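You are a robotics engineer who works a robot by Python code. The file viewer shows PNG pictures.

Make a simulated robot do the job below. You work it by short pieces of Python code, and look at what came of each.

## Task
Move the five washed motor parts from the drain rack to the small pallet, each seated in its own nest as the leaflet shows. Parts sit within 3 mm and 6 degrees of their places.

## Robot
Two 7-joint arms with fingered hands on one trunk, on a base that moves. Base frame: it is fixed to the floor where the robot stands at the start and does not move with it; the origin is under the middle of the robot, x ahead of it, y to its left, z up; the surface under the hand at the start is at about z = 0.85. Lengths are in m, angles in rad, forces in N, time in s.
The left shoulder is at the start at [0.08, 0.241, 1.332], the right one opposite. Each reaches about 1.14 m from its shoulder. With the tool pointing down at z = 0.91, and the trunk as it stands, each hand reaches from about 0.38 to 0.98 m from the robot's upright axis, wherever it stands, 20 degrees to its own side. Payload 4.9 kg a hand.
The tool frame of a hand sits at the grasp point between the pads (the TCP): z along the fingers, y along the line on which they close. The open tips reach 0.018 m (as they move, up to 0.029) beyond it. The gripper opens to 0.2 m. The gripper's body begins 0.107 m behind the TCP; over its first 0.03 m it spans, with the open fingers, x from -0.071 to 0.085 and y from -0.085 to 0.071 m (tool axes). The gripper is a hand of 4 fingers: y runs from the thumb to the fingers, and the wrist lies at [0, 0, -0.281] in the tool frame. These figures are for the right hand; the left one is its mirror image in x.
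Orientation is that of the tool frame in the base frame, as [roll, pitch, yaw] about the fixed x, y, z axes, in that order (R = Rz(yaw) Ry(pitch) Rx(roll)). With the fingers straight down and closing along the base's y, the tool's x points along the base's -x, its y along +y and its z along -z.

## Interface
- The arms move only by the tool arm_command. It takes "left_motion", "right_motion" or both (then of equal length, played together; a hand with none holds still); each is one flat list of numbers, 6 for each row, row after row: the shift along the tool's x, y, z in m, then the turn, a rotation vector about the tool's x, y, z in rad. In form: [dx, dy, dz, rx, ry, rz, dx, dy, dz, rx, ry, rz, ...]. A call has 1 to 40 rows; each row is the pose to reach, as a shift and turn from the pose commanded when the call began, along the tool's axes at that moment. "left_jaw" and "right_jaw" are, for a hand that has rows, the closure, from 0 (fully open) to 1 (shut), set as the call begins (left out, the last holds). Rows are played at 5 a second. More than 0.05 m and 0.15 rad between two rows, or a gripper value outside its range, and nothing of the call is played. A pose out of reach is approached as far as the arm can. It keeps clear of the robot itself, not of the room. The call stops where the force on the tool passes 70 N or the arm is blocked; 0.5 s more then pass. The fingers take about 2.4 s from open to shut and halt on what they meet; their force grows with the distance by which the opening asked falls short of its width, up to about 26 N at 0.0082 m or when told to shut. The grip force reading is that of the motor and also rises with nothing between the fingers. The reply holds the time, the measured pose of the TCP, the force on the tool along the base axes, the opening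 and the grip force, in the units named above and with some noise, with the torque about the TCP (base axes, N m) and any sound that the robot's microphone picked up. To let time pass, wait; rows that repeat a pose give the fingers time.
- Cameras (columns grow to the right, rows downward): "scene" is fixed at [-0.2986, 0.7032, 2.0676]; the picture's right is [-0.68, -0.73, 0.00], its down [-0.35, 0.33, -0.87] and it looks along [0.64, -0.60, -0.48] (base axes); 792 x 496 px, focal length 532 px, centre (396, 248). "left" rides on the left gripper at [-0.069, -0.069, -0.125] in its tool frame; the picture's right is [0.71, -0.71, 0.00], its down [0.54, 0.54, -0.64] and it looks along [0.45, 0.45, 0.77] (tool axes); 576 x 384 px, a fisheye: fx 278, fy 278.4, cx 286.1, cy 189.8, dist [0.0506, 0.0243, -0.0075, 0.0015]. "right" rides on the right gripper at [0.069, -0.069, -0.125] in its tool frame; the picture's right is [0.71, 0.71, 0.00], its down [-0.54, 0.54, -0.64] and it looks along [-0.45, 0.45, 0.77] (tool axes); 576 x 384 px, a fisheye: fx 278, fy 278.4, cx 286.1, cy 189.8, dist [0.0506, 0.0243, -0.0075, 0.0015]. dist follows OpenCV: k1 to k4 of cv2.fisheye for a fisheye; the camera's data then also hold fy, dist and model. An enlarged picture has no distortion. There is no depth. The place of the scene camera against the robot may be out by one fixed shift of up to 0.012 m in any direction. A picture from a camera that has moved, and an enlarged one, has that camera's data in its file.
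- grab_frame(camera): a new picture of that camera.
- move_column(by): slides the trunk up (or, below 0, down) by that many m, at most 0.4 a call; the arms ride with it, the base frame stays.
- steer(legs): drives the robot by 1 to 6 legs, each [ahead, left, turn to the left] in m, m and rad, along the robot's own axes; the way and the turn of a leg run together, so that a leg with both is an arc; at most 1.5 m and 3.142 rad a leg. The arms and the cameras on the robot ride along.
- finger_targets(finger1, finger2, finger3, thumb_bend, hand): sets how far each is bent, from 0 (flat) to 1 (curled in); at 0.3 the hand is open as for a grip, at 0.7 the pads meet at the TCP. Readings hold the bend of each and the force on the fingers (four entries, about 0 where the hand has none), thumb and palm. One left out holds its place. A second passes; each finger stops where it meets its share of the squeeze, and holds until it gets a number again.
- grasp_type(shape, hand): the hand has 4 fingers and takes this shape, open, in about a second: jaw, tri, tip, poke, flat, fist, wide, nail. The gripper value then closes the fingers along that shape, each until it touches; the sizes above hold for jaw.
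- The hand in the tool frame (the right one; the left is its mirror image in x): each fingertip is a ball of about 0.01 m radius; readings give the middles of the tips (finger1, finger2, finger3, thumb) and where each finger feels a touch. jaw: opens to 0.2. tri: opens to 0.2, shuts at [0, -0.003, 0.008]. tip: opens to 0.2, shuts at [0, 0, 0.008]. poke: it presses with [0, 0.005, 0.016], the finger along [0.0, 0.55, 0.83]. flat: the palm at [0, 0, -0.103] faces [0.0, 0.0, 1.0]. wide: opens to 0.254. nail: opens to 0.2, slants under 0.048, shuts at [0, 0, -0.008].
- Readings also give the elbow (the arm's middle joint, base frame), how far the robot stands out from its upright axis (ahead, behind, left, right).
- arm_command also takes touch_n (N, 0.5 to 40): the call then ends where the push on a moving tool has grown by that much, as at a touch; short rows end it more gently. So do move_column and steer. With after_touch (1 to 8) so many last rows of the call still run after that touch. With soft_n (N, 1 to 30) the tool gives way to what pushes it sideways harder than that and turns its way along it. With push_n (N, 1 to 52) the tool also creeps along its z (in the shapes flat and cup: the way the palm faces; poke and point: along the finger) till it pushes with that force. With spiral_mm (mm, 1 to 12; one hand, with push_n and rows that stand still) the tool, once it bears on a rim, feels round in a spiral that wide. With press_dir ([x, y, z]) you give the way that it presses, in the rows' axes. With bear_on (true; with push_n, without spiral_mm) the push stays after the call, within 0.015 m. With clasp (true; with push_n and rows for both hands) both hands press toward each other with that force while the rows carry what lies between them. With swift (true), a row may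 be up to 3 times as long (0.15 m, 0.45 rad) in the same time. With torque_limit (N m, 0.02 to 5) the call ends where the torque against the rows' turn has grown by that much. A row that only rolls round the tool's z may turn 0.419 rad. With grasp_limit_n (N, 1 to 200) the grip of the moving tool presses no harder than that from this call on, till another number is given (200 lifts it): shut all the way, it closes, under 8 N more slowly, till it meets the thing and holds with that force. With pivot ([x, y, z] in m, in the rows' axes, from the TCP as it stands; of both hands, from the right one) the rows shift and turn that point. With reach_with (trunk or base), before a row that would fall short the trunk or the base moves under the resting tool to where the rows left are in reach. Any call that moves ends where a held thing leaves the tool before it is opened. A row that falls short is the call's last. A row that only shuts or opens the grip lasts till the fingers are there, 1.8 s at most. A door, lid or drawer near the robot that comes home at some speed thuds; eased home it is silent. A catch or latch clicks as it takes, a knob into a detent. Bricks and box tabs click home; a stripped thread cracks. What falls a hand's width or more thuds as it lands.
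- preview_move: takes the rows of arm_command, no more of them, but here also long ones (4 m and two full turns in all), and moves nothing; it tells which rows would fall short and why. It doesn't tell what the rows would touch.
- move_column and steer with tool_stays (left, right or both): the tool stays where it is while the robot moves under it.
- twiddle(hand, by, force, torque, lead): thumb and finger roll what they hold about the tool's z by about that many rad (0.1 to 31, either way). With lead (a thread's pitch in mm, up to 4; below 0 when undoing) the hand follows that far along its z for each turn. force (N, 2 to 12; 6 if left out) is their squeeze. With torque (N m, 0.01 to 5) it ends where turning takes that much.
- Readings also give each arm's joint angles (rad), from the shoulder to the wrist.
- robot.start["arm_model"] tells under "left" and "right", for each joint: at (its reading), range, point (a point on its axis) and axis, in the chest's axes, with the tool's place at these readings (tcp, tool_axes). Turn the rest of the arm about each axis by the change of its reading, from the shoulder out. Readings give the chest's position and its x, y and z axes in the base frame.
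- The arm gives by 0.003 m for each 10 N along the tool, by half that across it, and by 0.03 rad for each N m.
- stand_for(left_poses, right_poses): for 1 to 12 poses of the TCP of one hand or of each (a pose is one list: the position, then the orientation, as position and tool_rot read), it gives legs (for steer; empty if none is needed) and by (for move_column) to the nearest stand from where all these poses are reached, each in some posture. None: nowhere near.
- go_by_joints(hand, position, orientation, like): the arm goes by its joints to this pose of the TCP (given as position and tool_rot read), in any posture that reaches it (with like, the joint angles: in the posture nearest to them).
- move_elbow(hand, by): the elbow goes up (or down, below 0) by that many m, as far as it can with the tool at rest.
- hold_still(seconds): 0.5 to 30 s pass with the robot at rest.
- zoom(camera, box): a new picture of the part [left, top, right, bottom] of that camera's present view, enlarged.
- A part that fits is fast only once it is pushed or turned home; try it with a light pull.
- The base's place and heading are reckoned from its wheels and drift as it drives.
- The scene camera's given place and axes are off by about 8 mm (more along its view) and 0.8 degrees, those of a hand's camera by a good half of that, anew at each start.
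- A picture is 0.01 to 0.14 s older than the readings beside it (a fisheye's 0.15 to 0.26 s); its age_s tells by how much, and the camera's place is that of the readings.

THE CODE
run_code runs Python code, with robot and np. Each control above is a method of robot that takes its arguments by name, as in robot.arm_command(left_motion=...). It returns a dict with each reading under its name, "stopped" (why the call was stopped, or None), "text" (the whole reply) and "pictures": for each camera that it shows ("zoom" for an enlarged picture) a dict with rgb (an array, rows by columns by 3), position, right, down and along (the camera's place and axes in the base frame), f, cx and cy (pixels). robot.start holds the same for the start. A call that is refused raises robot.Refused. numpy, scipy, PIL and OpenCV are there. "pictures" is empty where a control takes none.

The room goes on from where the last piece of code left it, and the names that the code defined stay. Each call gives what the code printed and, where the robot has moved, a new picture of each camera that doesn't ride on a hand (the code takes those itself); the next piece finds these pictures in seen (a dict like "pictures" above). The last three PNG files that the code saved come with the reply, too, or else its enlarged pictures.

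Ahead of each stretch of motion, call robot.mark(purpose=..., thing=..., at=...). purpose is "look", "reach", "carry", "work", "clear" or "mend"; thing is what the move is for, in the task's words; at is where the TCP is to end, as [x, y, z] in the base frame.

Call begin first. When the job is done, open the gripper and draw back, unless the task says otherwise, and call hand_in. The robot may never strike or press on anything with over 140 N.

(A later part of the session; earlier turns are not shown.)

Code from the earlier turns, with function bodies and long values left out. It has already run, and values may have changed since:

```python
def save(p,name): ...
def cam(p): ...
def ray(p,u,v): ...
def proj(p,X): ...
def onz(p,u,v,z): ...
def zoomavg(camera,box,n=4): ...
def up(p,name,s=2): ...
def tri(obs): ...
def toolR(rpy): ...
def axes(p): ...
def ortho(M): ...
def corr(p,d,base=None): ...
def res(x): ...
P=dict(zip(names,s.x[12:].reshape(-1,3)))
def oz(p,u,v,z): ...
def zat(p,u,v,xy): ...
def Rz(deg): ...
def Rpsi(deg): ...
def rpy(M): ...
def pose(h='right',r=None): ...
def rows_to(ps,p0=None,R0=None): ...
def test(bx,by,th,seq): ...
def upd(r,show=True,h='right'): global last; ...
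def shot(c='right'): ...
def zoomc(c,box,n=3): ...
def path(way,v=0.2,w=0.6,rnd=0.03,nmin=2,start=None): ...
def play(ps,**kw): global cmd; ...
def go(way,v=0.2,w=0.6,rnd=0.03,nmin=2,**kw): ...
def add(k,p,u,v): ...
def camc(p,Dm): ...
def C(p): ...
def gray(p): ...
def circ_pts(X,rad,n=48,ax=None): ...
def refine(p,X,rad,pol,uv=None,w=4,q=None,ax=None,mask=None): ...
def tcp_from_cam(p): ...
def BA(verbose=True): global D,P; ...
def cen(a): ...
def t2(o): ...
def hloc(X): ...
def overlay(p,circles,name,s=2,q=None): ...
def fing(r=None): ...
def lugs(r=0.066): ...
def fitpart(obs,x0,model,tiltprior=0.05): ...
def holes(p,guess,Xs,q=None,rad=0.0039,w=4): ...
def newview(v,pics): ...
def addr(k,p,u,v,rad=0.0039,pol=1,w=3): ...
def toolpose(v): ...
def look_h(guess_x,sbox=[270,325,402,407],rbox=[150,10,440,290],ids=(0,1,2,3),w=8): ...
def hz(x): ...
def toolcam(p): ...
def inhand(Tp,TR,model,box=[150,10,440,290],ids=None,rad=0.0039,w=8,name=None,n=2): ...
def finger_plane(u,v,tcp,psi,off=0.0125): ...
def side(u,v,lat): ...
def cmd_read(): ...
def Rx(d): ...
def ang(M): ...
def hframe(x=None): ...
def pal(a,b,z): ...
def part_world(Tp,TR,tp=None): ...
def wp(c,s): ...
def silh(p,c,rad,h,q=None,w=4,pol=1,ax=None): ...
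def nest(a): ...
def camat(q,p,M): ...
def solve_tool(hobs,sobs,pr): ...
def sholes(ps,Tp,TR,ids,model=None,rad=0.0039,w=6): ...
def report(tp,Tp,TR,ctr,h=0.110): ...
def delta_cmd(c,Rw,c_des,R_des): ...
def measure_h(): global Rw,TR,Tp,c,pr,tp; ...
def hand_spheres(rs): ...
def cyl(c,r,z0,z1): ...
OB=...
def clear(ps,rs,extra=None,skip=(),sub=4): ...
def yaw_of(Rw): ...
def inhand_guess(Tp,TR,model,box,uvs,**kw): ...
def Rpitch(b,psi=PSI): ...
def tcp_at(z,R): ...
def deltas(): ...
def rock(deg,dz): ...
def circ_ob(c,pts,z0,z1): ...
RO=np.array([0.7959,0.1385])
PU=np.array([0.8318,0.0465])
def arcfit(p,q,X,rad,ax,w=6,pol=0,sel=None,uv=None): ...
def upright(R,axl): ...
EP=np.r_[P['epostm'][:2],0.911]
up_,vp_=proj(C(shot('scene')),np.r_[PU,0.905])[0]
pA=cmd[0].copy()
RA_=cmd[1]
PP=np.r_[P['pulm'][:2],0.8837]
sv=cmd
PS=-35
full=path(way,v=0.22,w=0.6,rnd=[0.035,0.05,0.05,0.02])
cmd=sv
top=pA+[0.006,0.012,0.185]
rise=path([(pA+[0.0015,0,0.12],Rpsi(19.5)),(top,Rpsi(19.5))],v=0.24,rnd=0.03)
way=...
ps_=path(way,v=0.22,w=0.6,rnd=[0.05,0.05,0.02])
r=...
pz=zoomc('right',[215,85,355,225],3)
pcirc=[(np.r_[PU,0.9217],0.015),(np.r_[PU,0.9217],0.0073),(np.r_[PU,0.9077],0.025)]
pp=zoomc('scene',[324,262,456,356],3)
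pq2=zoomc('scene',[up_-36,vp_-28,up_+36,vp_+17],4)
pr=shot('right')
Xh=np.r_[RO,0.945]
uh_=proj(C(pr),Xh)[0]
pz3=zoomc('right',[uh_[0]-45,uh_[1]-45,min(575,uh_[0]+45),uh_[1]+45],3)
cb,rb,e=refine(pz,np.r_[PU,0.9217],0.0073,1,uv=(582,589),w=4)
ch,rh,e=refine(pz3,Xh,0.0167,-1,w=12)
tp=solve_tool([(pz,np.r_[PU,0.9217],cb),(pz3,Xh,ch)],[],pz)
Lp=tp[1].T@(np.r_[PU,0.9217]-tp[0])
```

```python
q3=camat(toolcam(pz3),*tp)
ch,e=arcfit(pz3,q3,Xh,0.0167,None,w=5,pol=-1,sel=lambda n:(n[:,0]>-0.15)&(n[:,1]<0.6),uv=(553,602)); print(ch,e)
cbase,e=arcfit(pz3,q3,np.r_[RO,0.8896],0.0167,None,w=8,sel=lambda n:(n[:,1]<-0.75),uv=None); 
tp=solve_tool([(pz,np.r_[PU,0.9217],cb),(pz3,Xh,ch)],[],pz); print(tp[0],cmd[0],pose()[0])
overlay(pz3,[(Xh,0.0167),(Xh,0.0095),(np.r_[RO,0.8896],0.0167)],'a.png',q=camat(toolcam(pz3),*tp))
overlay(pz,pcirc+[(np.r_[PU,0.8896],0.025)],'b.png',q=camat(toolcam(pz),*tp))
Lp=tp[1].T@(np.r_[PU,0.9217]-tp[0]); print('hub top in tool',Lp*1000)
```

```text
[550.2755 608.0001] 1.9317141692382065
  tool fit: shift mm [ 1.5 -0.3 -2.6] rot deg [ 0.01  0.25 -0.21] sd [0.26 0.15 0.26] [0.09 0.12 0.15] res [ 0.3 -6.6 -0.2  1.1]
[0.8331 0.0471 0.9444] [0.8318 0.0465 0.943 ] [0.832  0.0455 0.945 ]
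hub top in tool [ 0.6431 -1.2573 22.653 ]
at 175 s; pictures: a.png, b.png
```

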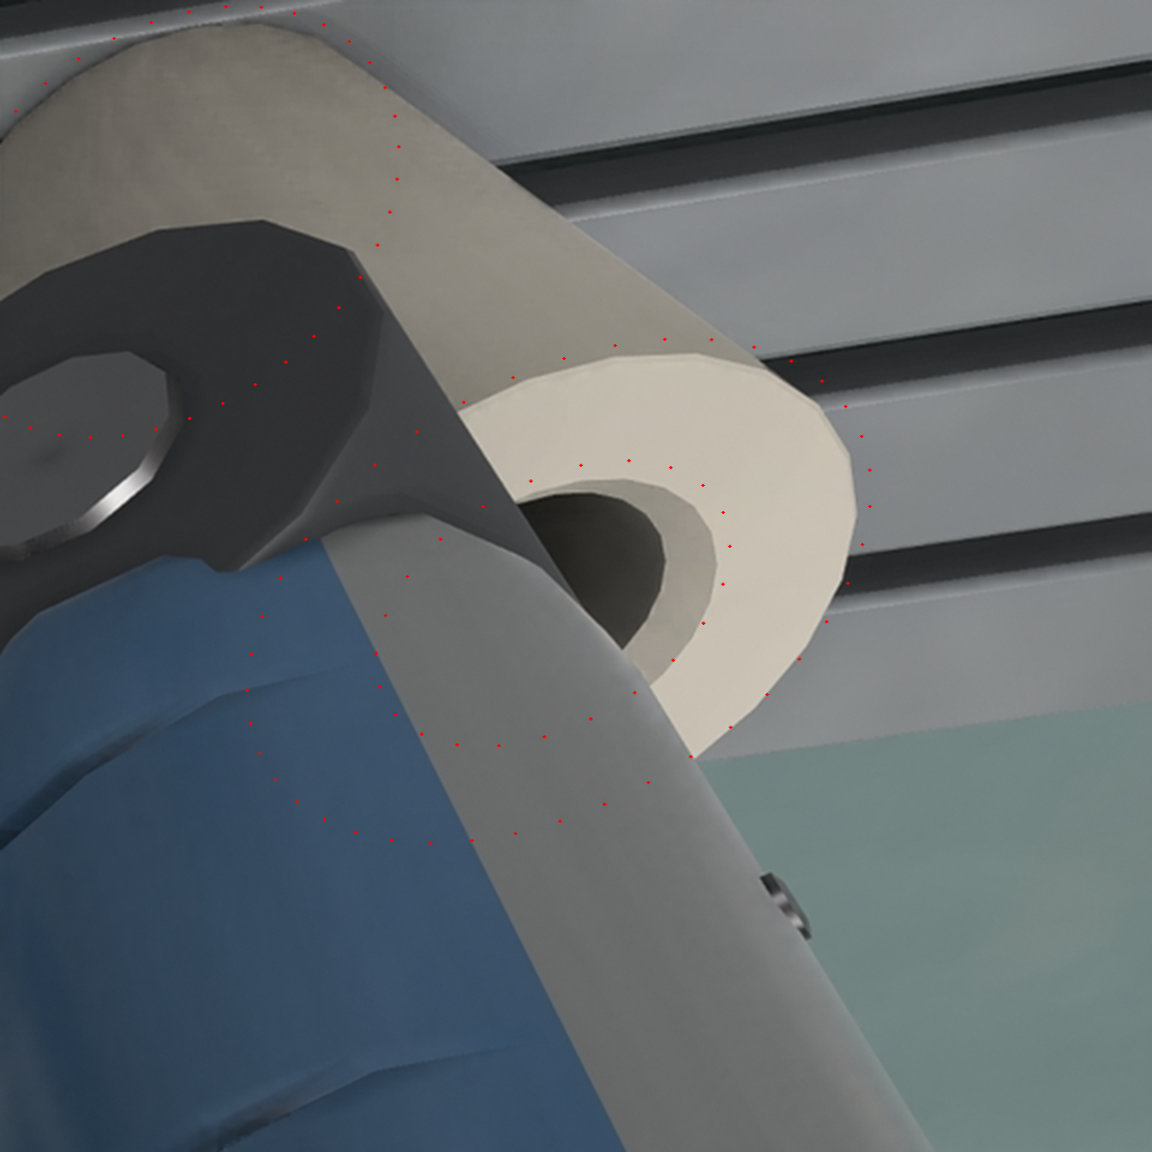

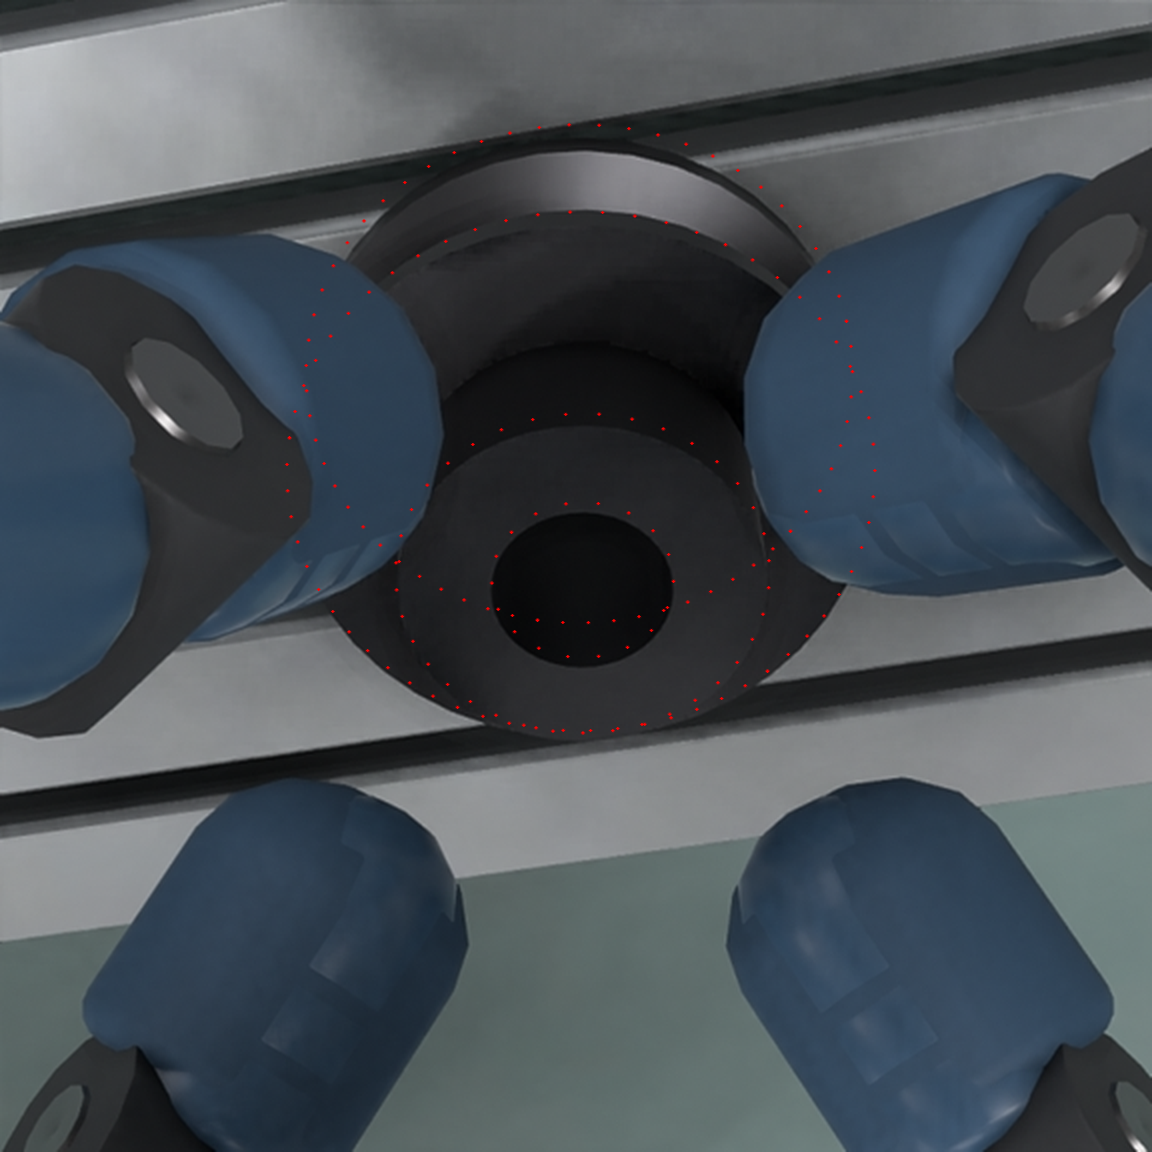

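```python
q3=camat(toolcam(pz3),*tp)
ch,e=arcfit(pz3,q3,Xh,0.0167,None,w=6,pol=-1,sel=lambda n:(n[:,0]>-0.15)&(n[:,1]<0.6),uv=(536,624)); print(ch,e)
tp=solve_tool([(pz,np.r_[PU,0.9217],cb),(pz3,Xh,ch)],[],pz); print(tp[0],cmd[0],pose()[0])
overlay(pz3,[(Xh,0.0167),(Xh,0.0095),(np.r_[RO,0.8896],0.0167)],'a.png',q=camat(toolcam(pz3),*tp))
overlay(pz,pcirc+[(np.r_[PU,0.8896],0.025)],'b.png',q=camat(toolcam(pz),*tp))
Lp=tp[1].T@(np.r_[PU,0.9217]-tp[0]); print('hub top in tool',Lp*1000)
```

```text
[534.1817 625.3151] 0.25603538420861566
  tool fit: shift mm [ 0.3 -0.5 -1.9] rot deg [-0.01  0.21 -0.12] sd [0.15 0.14 0.21] [0.08 0.13 0.08] res [ 0.1 -0.6 -0.1  0.4]
[0.8318 0.0469 0.945 ] [0.8318 0.0465 0.943 ] [0.832  0.0455 0.945 ]
hub top in tool [-0.27   -0.3705 23.3168]
at 175 s; pictures: a.png, b.png
```

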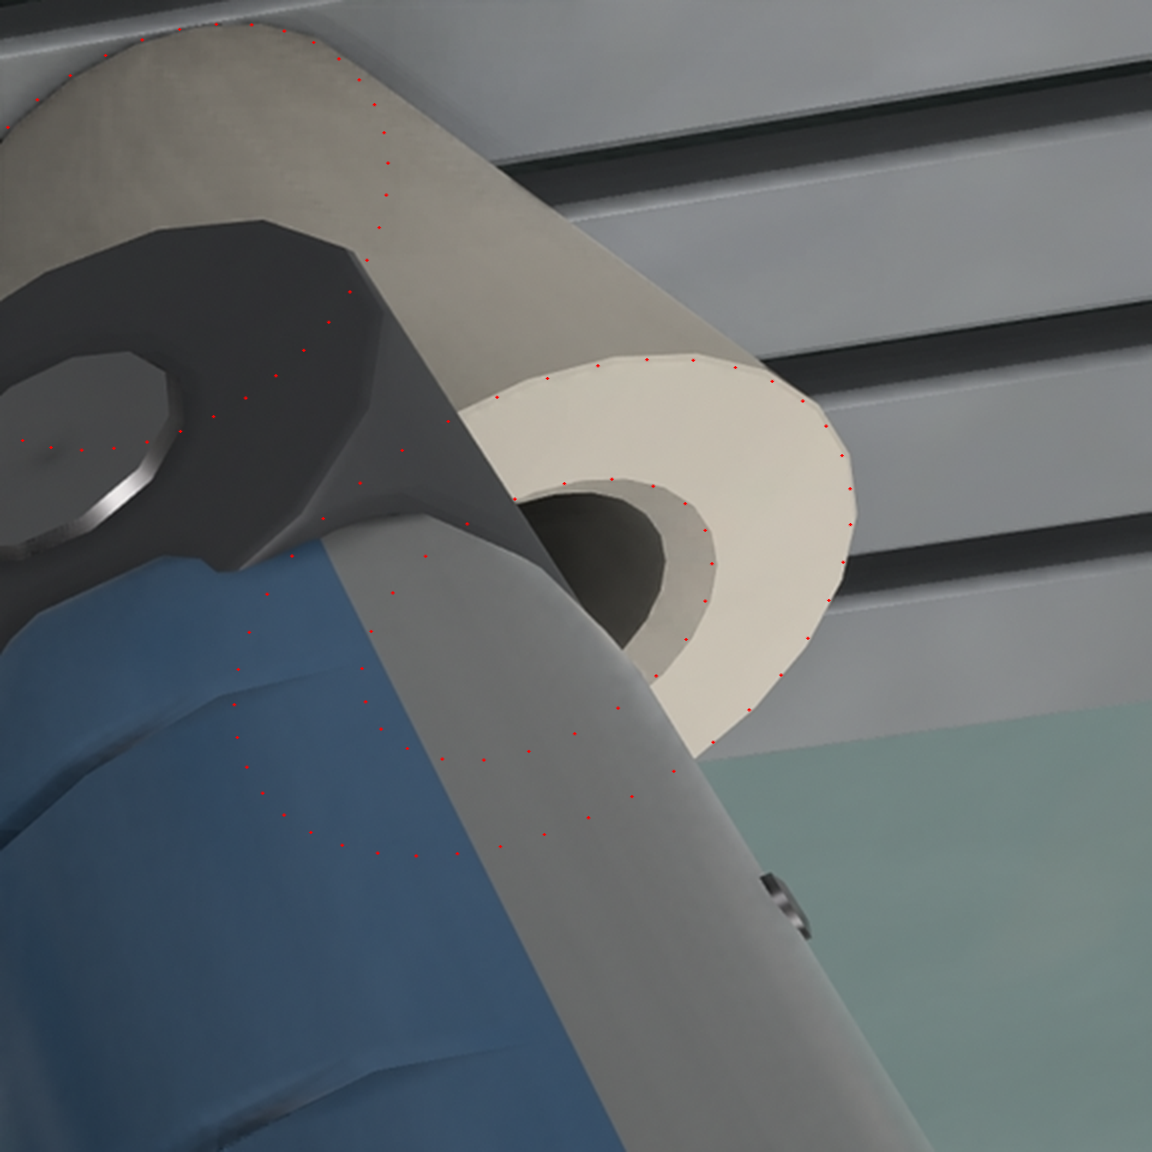

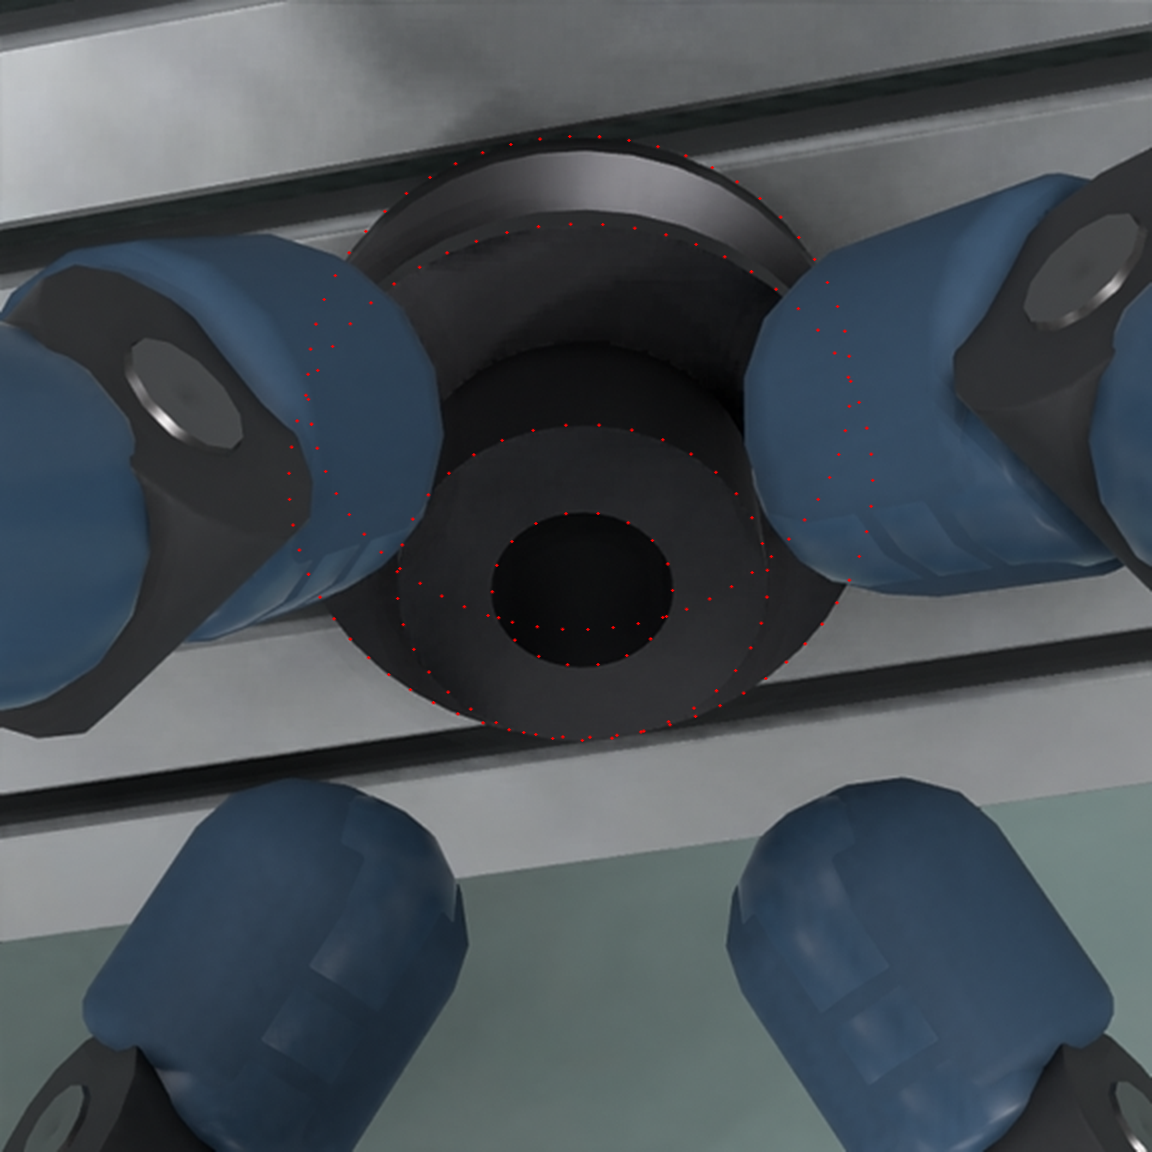

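```python
p1=cmd[0]+[0,-0.0004,0]; R1=cmd[1]
r=play([(p1-[0,0,d],R1) for d in (0.004,0.009,0.013,0.016,0.018,0.0188)],touch_n=4,right_jaw=0.82); fing()
cr=cmd_read(); print(cr[0]); cmd=[cr[0],R1] if r['stopped'] else cmd
def pulfit(Lp,name='a.png'):
    pz=zoomc('right',[215,105,355,245],3); q=toolcam(pz); I3=np.eye(3)
    cb,rb,e=refine(pz,Lp,0.0073,1,w=14,q=q,ax=I3); cb,rb,e=refine(pz,Lp,0.0073,1,uv=cb,w=3,q=q,ax=I3)
    return pz,q,cb,rb
pz,q,cb,rb=pulfit(Lp-[0,0,0.018])
for z in (0.004,0.005,0.006): print(z,onz(q,*(cb/2),z)*1000)
L=onz(q,*(cb/2),0.005); print(rb)
overlay(pz,[(L,0.0073),(L,0.015),(L+[0,0,0.014],0.025),(L+[0,0,0.032],0.025)],'a.png',q=q)
pq2=zoomc('scene',[up_-36,vp_-28,up_+36,vp_+17],4); overlay(pq2,pcirc,'c.png')
```

```text
t 176.7 stop None pos [0.8333 0.0463 0.9258] tilt/psi [  0.02   0.17 -35.1 ] F [0.4, 0.0, 0.1] M [0.01, 0.04, -0.01] w 0.0353 g 0.0
  meas-cmd mm [1.5 0.2 1.6] deg [ 0.12  0.13 -0.1 ] joints [0.679, 1.388, -1.644, 1.56, 1.389, -1.491, 0.262] chest z 1.3332
bend [0.63, 0.63, 0.63, 0.63] ff [0.0, 0.0, 0.0, 0.0, 0.0, 0.0] tips [[0.0282, 0.0005, 0.0073], [0.0, 0.0276, 0.0084], [-0.0272, 0.0003, 0.0079], [0.0, -0.0273, 0.0083]] []
[0.8329 0.0461 0.9247]
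0.004 [ 1.3253 -0.8697  4.    ]
0.005 [ 0.8216 -0.3518  5.    ]
0.006 [0.3178 0.1661 6.    ]
0.0073981921239584005
at 177 s; pictures: scene, a.png, c.png
```

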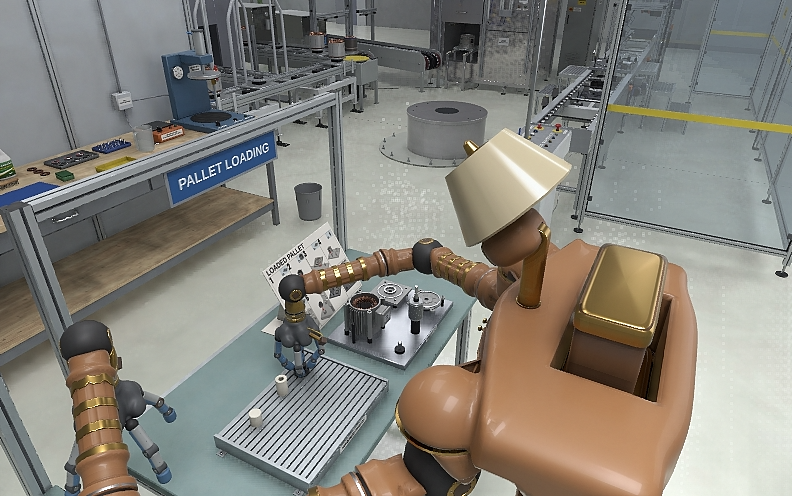

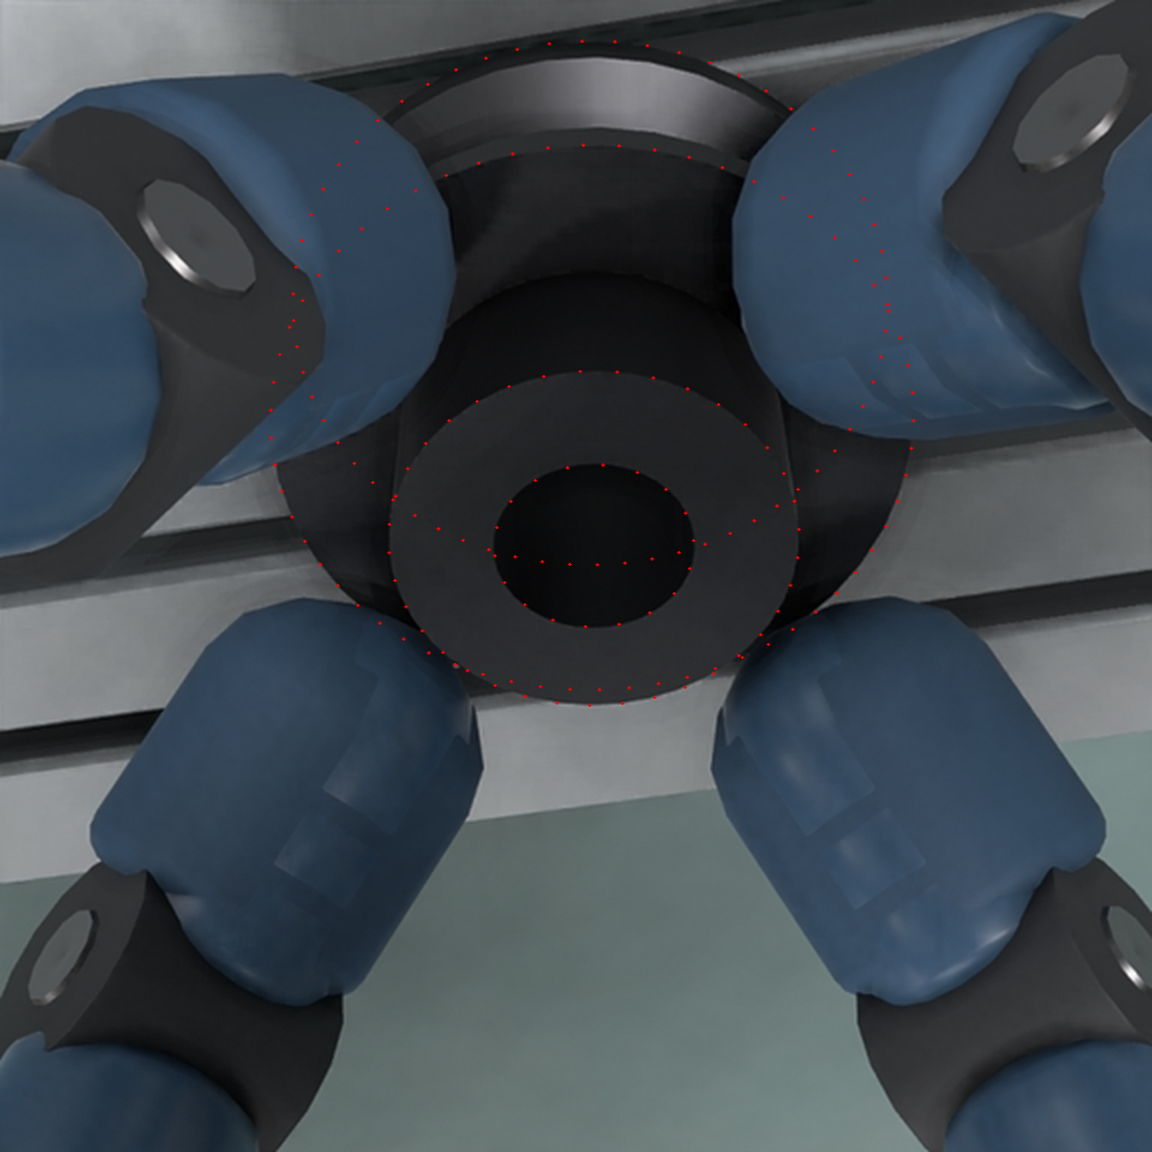

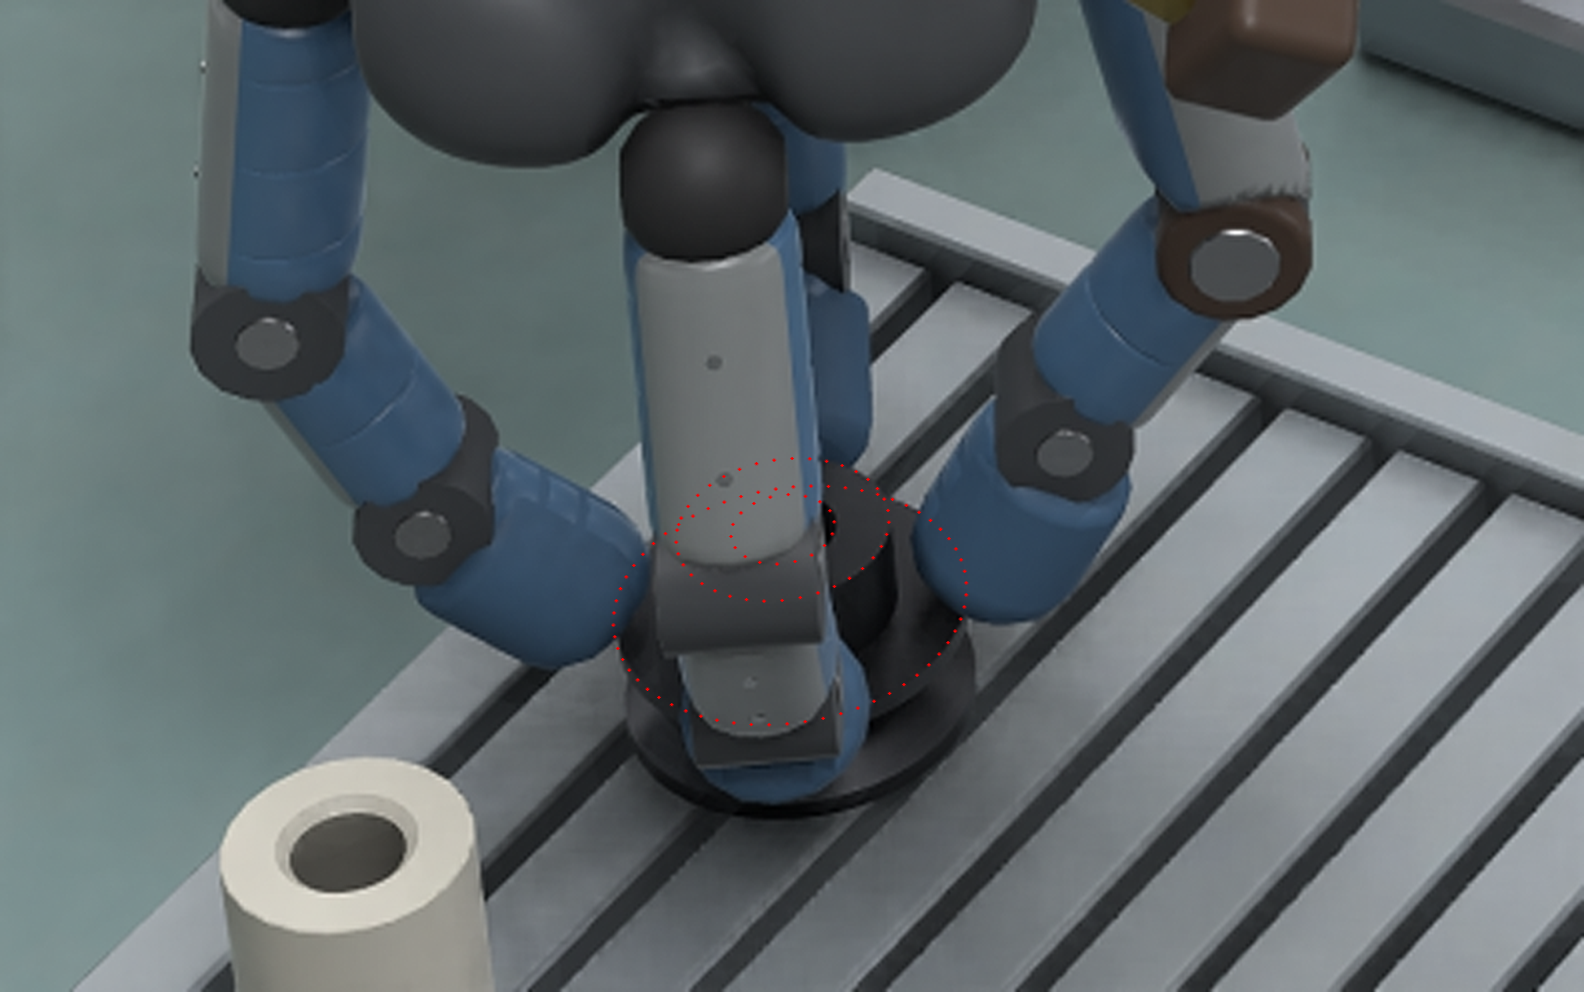

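```python
r=play([tuple(cmd)]*5,right_jaw=1.0); fing()
pz,q,cb,rb=pulfit(L)
for z in (0.003,0.004,0.005,0.006): print(z,onz(q,*(cb/2),z)*1000)
L=onz(q,*(cb/2),0.0045); print(rb)
overlay(pz,[(L,0.0073),(L,0.015),(L+[0,0,0.014],0.025),(L+[0,0,0.032],0.025)],'a.png',q=q)
pq2=zoomc('scene',[up_-36,vp_-28,up_+36,vp_+17],4); overlay(pq2,pcirc,'c.png')
```

```text
t 178.4 stop None pos [0.833  0.0453 0.9255] tilt/psi [  0.26   0.17 -34.98] F [0.2, -0.2, 2.9] M [0.07, -0.08, 0.01] w 0.0268 g 26.1
  meas-cmd mm [ 1.2 -0.8  1.3] deg [ 0.31 -0.01  0.02] joints [0.681, 1.389, -1.644, 1.564, 1.386, -1.489, 0.264] chest z 1.3333
bend [0.63, 0.64, 0.63, 0.65] ff [24.8, 22.9, 28.7, 0.0, 22.5, 0.1] tips [[0.0258, -0.0002, 0.0086], [-0.0004, 0.0248, 0.0093], [-0.0244, -0.0001, 0.0096], [0.0005, -0.0241, 0.008]] [('right_touch', [[0.0238, -0.0001, 0.0198], [-0.0008, 0.0225, 0.02], [-0.0243, -0.0009, 0.0199], [0.0012, -0.0241, 0.0185]])]
0.003 [ 1.3892 -1.3294  3.    ]
0.004 [ 0.882 -0.811  4.   ]
0.005 [ 0.3748 -0.2927  5.    ]
0.006 [-0.1324  0.2257  6.    ]
0.007342422332056426
at 178 s; pictures: scene, a.png, c.png
```

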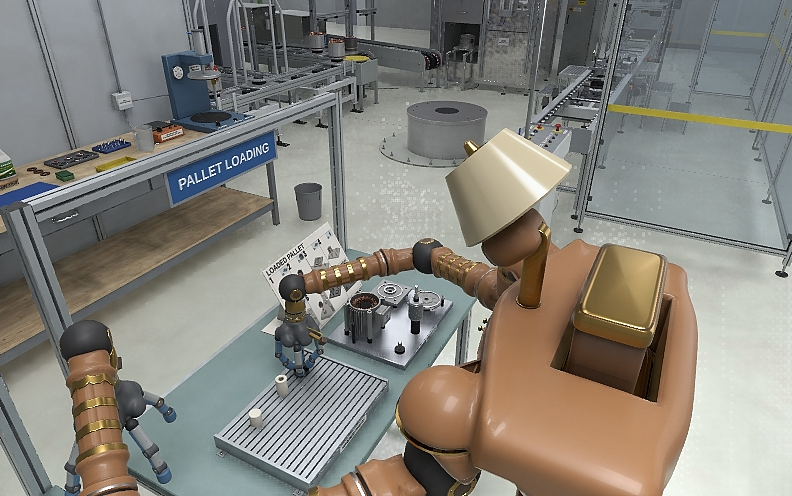

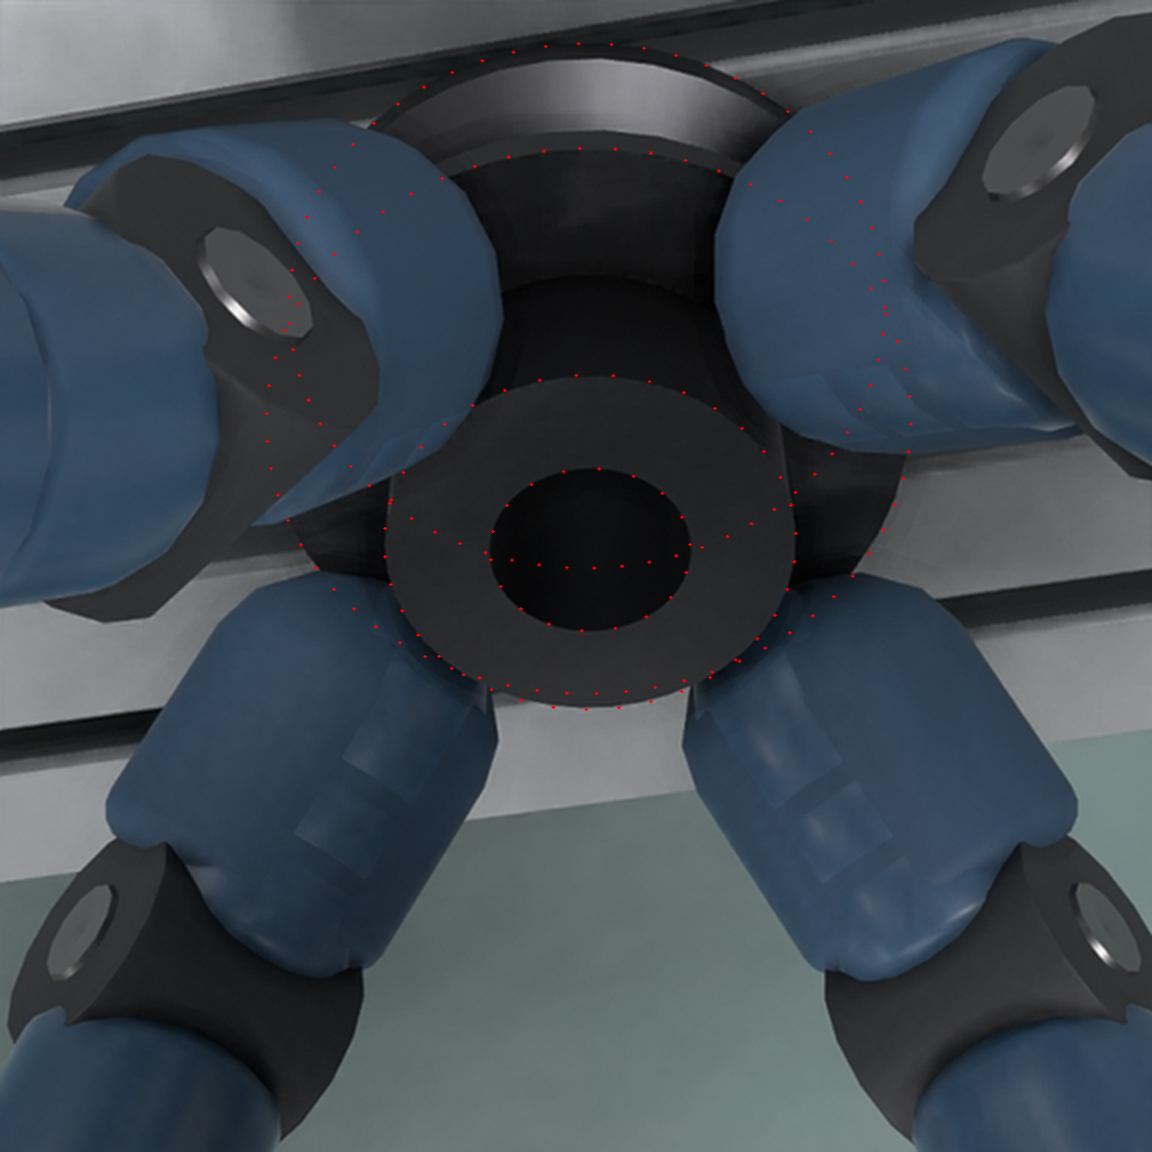

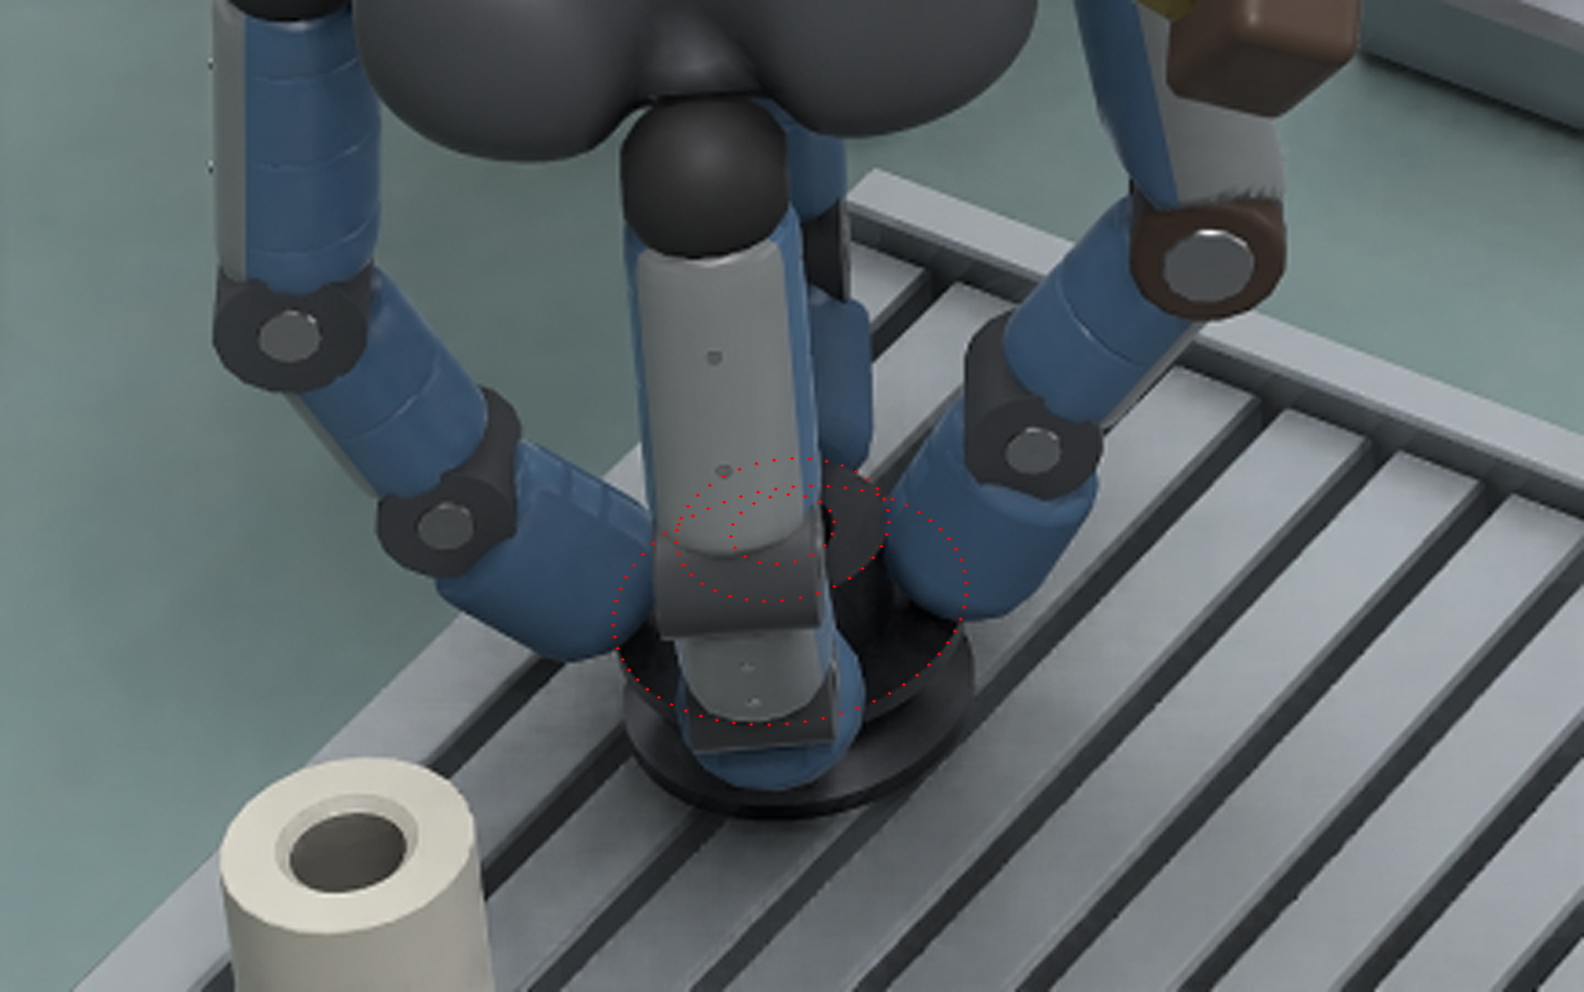

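```python
robot.mark(purpose='carry',thing='pulley',at=[float(PP[0]),float(PP[1]),0.921])
pA=cmd[0].copy()
r=play([(pA+[0,0,d],cmd[1]) for d in (0.001,0.0025,0.005,0.008,0.010)]); fing()
pz,q,cb,rb=pulfit(L)
for z in (0.003,0.004,0.005,0.006,0.007): print(z,onz(q,*(cb/2),z)*1000)
L=onz(q,*(cb/2),0.005); print(rb)
overlay(pz,[(L,0.0073),(L,0.015),(L+[0,0,0.014],0.025),(L+[0,0,0.032],0.025)],'a.png',q=q)
pq2=zoomc('scene',[up_-36,vp_-28,up_+36,vp_+17],4); overlay(pq2,[(np.r_[PU,0.8896],0.025)],'c.png')
```

```text
t 179.9 stop None pos [0.8336 0.0457 0.9362] tilt/psi [ -0.03   0.23 -34.98] F [0.4, -0.6, -2.8] M [-0.02, 0.01, -0.01] w 0.0264 g 26.1
  meas-cmd mm [ 1.8 -0.4  2. ] deg [0.1  0.21 0.02] joints [0.682, 1.41, -1.646, 1.569, 1.408, -1.492, 0.267] chest z 1.3312
bend [0.63, 0.64, 0.63, 0.65] ff [24.5, 22.4, 27.4, 0.0, 22.4, 0.0] tips [[0.0258, -0.0002, 0.0086], [-0.0004, 0.0248, 0.0093], [-0.0244, -0.0001, 0.0096], [0.0005, -0.0241, 0.008]] [('right_touch', [[0.0242, -0.0005, 0.02], [-0.0015, 0.0236, 0.0205], [-0.0242, -0.0011, 0.0202], [0.0006, -0.0244, 0.0178]])]
0.003 [ 1.3799 -1.2462  3.    ]
0.004 [ 0.8726 -0.7272  4.    ]
0.005 [ 0.3653 -0.2082  5.    ]
0.006 [-0.1419  0.3108  6.    ]
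0.007 [-0.6492  0.8298  7.    ]
0.007318374279151171
at 180 s; pictures: scene, a.png, c.png
```

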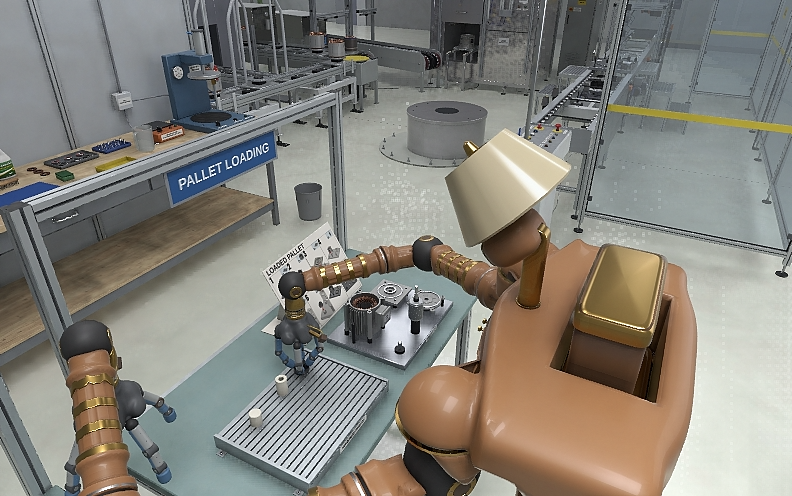

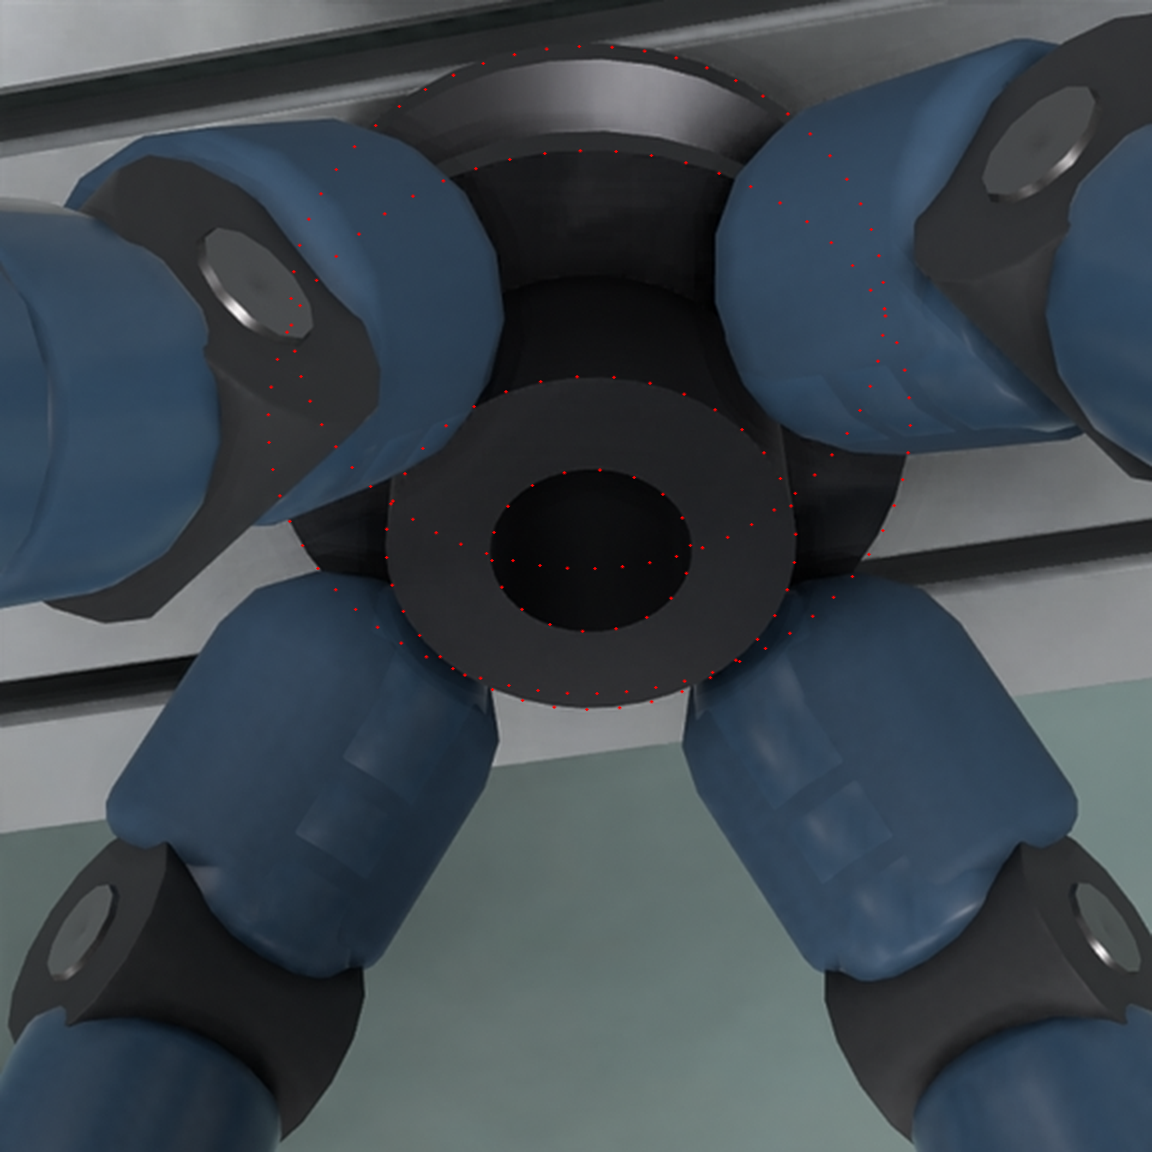

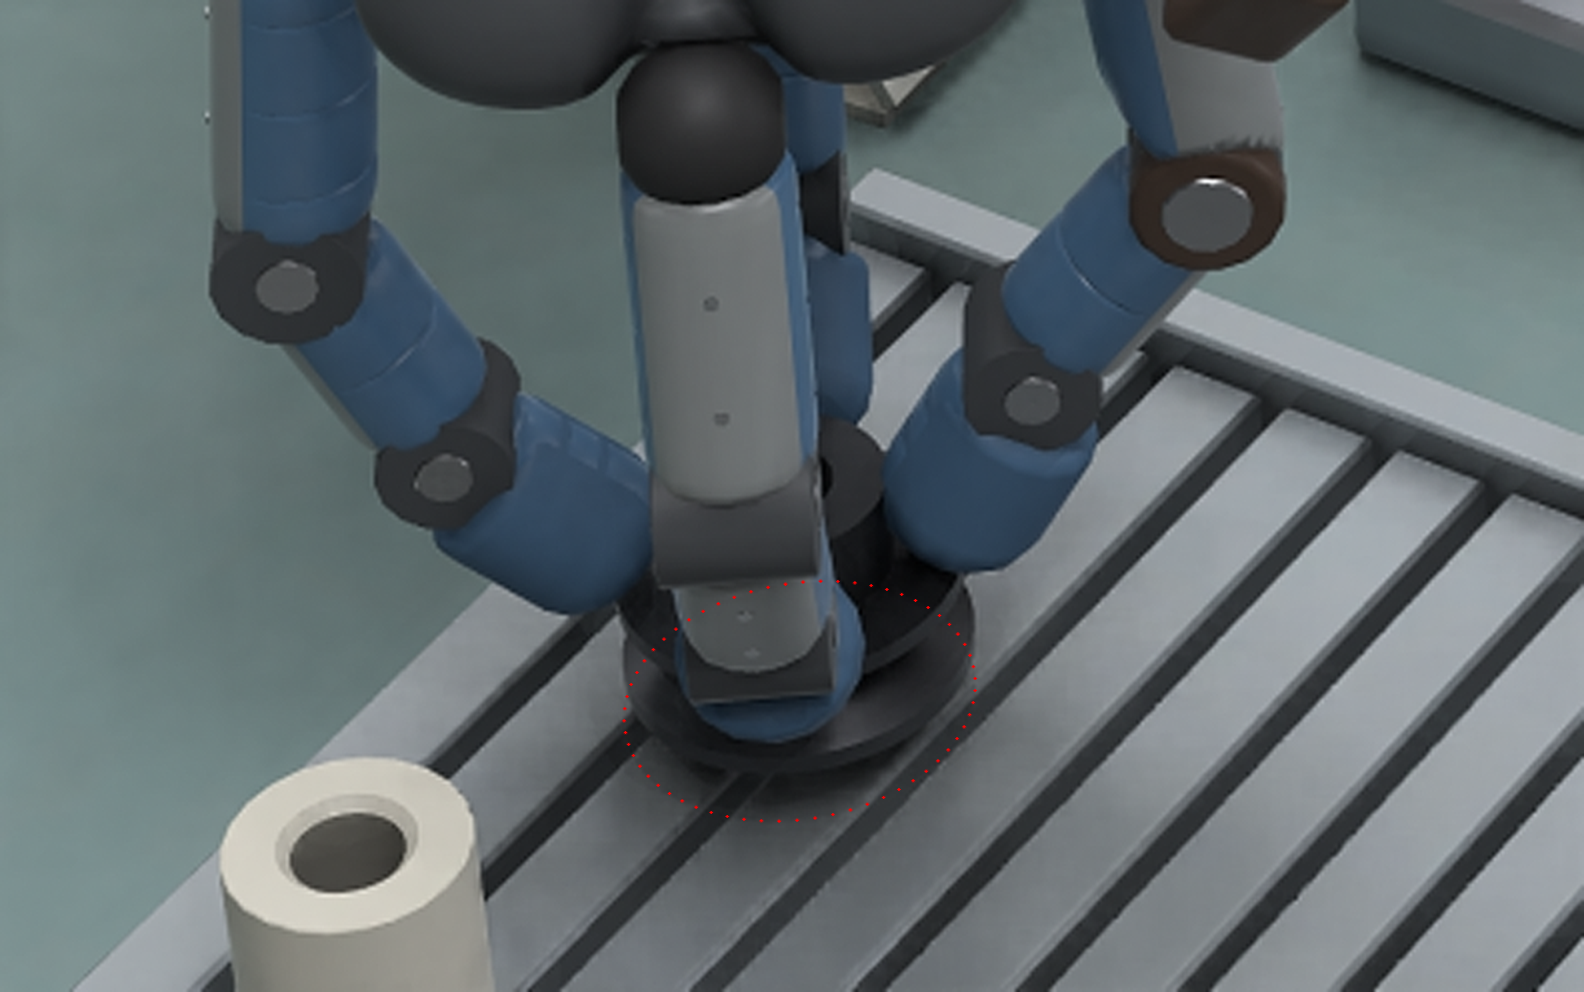

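```python
Lp=L.copy(); Rt=Rpsi(-43); pt=np.r_[PP[:2],0.912+0.007+0.032]-Rt@Lp
OB.pop('pulley',None); ext=np.array([[0.018*np.cos(a),0.018*np.sin(a),0.030,0.008] for a in np.radians(np.arange(0,360,45))])
way=[(cmd[0]+[-0.012,-0.012,0.035],Rpsi(-35)),(np.array([0.708,-0.17,0.975]),Rpsi(-42)),(np.r_[pt[:2],0.972],Rt),(pt,Rt)]
ps_=path(way,v=0.17,w=0.5,rnd=[0.02,0.06,0.012]); print(len(ps_),pt); clear(ps_,0.026,ext)
print(robot.preview_move(right_motion=rows_to(ps_,*cmd))['text'][:100])
```

```text
15 [ 0.7126 -0.2682  0.956 ]
  clear mm {'holder': (36, 0), 'housing': (26, 11), 'pulpin': (9, 14), 'rotor': (28, 14)}
every row is in reach
right fingertips at the last pose, as now bent (base frame): [[0.694, -0.25, 0
at 180 s; pictures: scene
```

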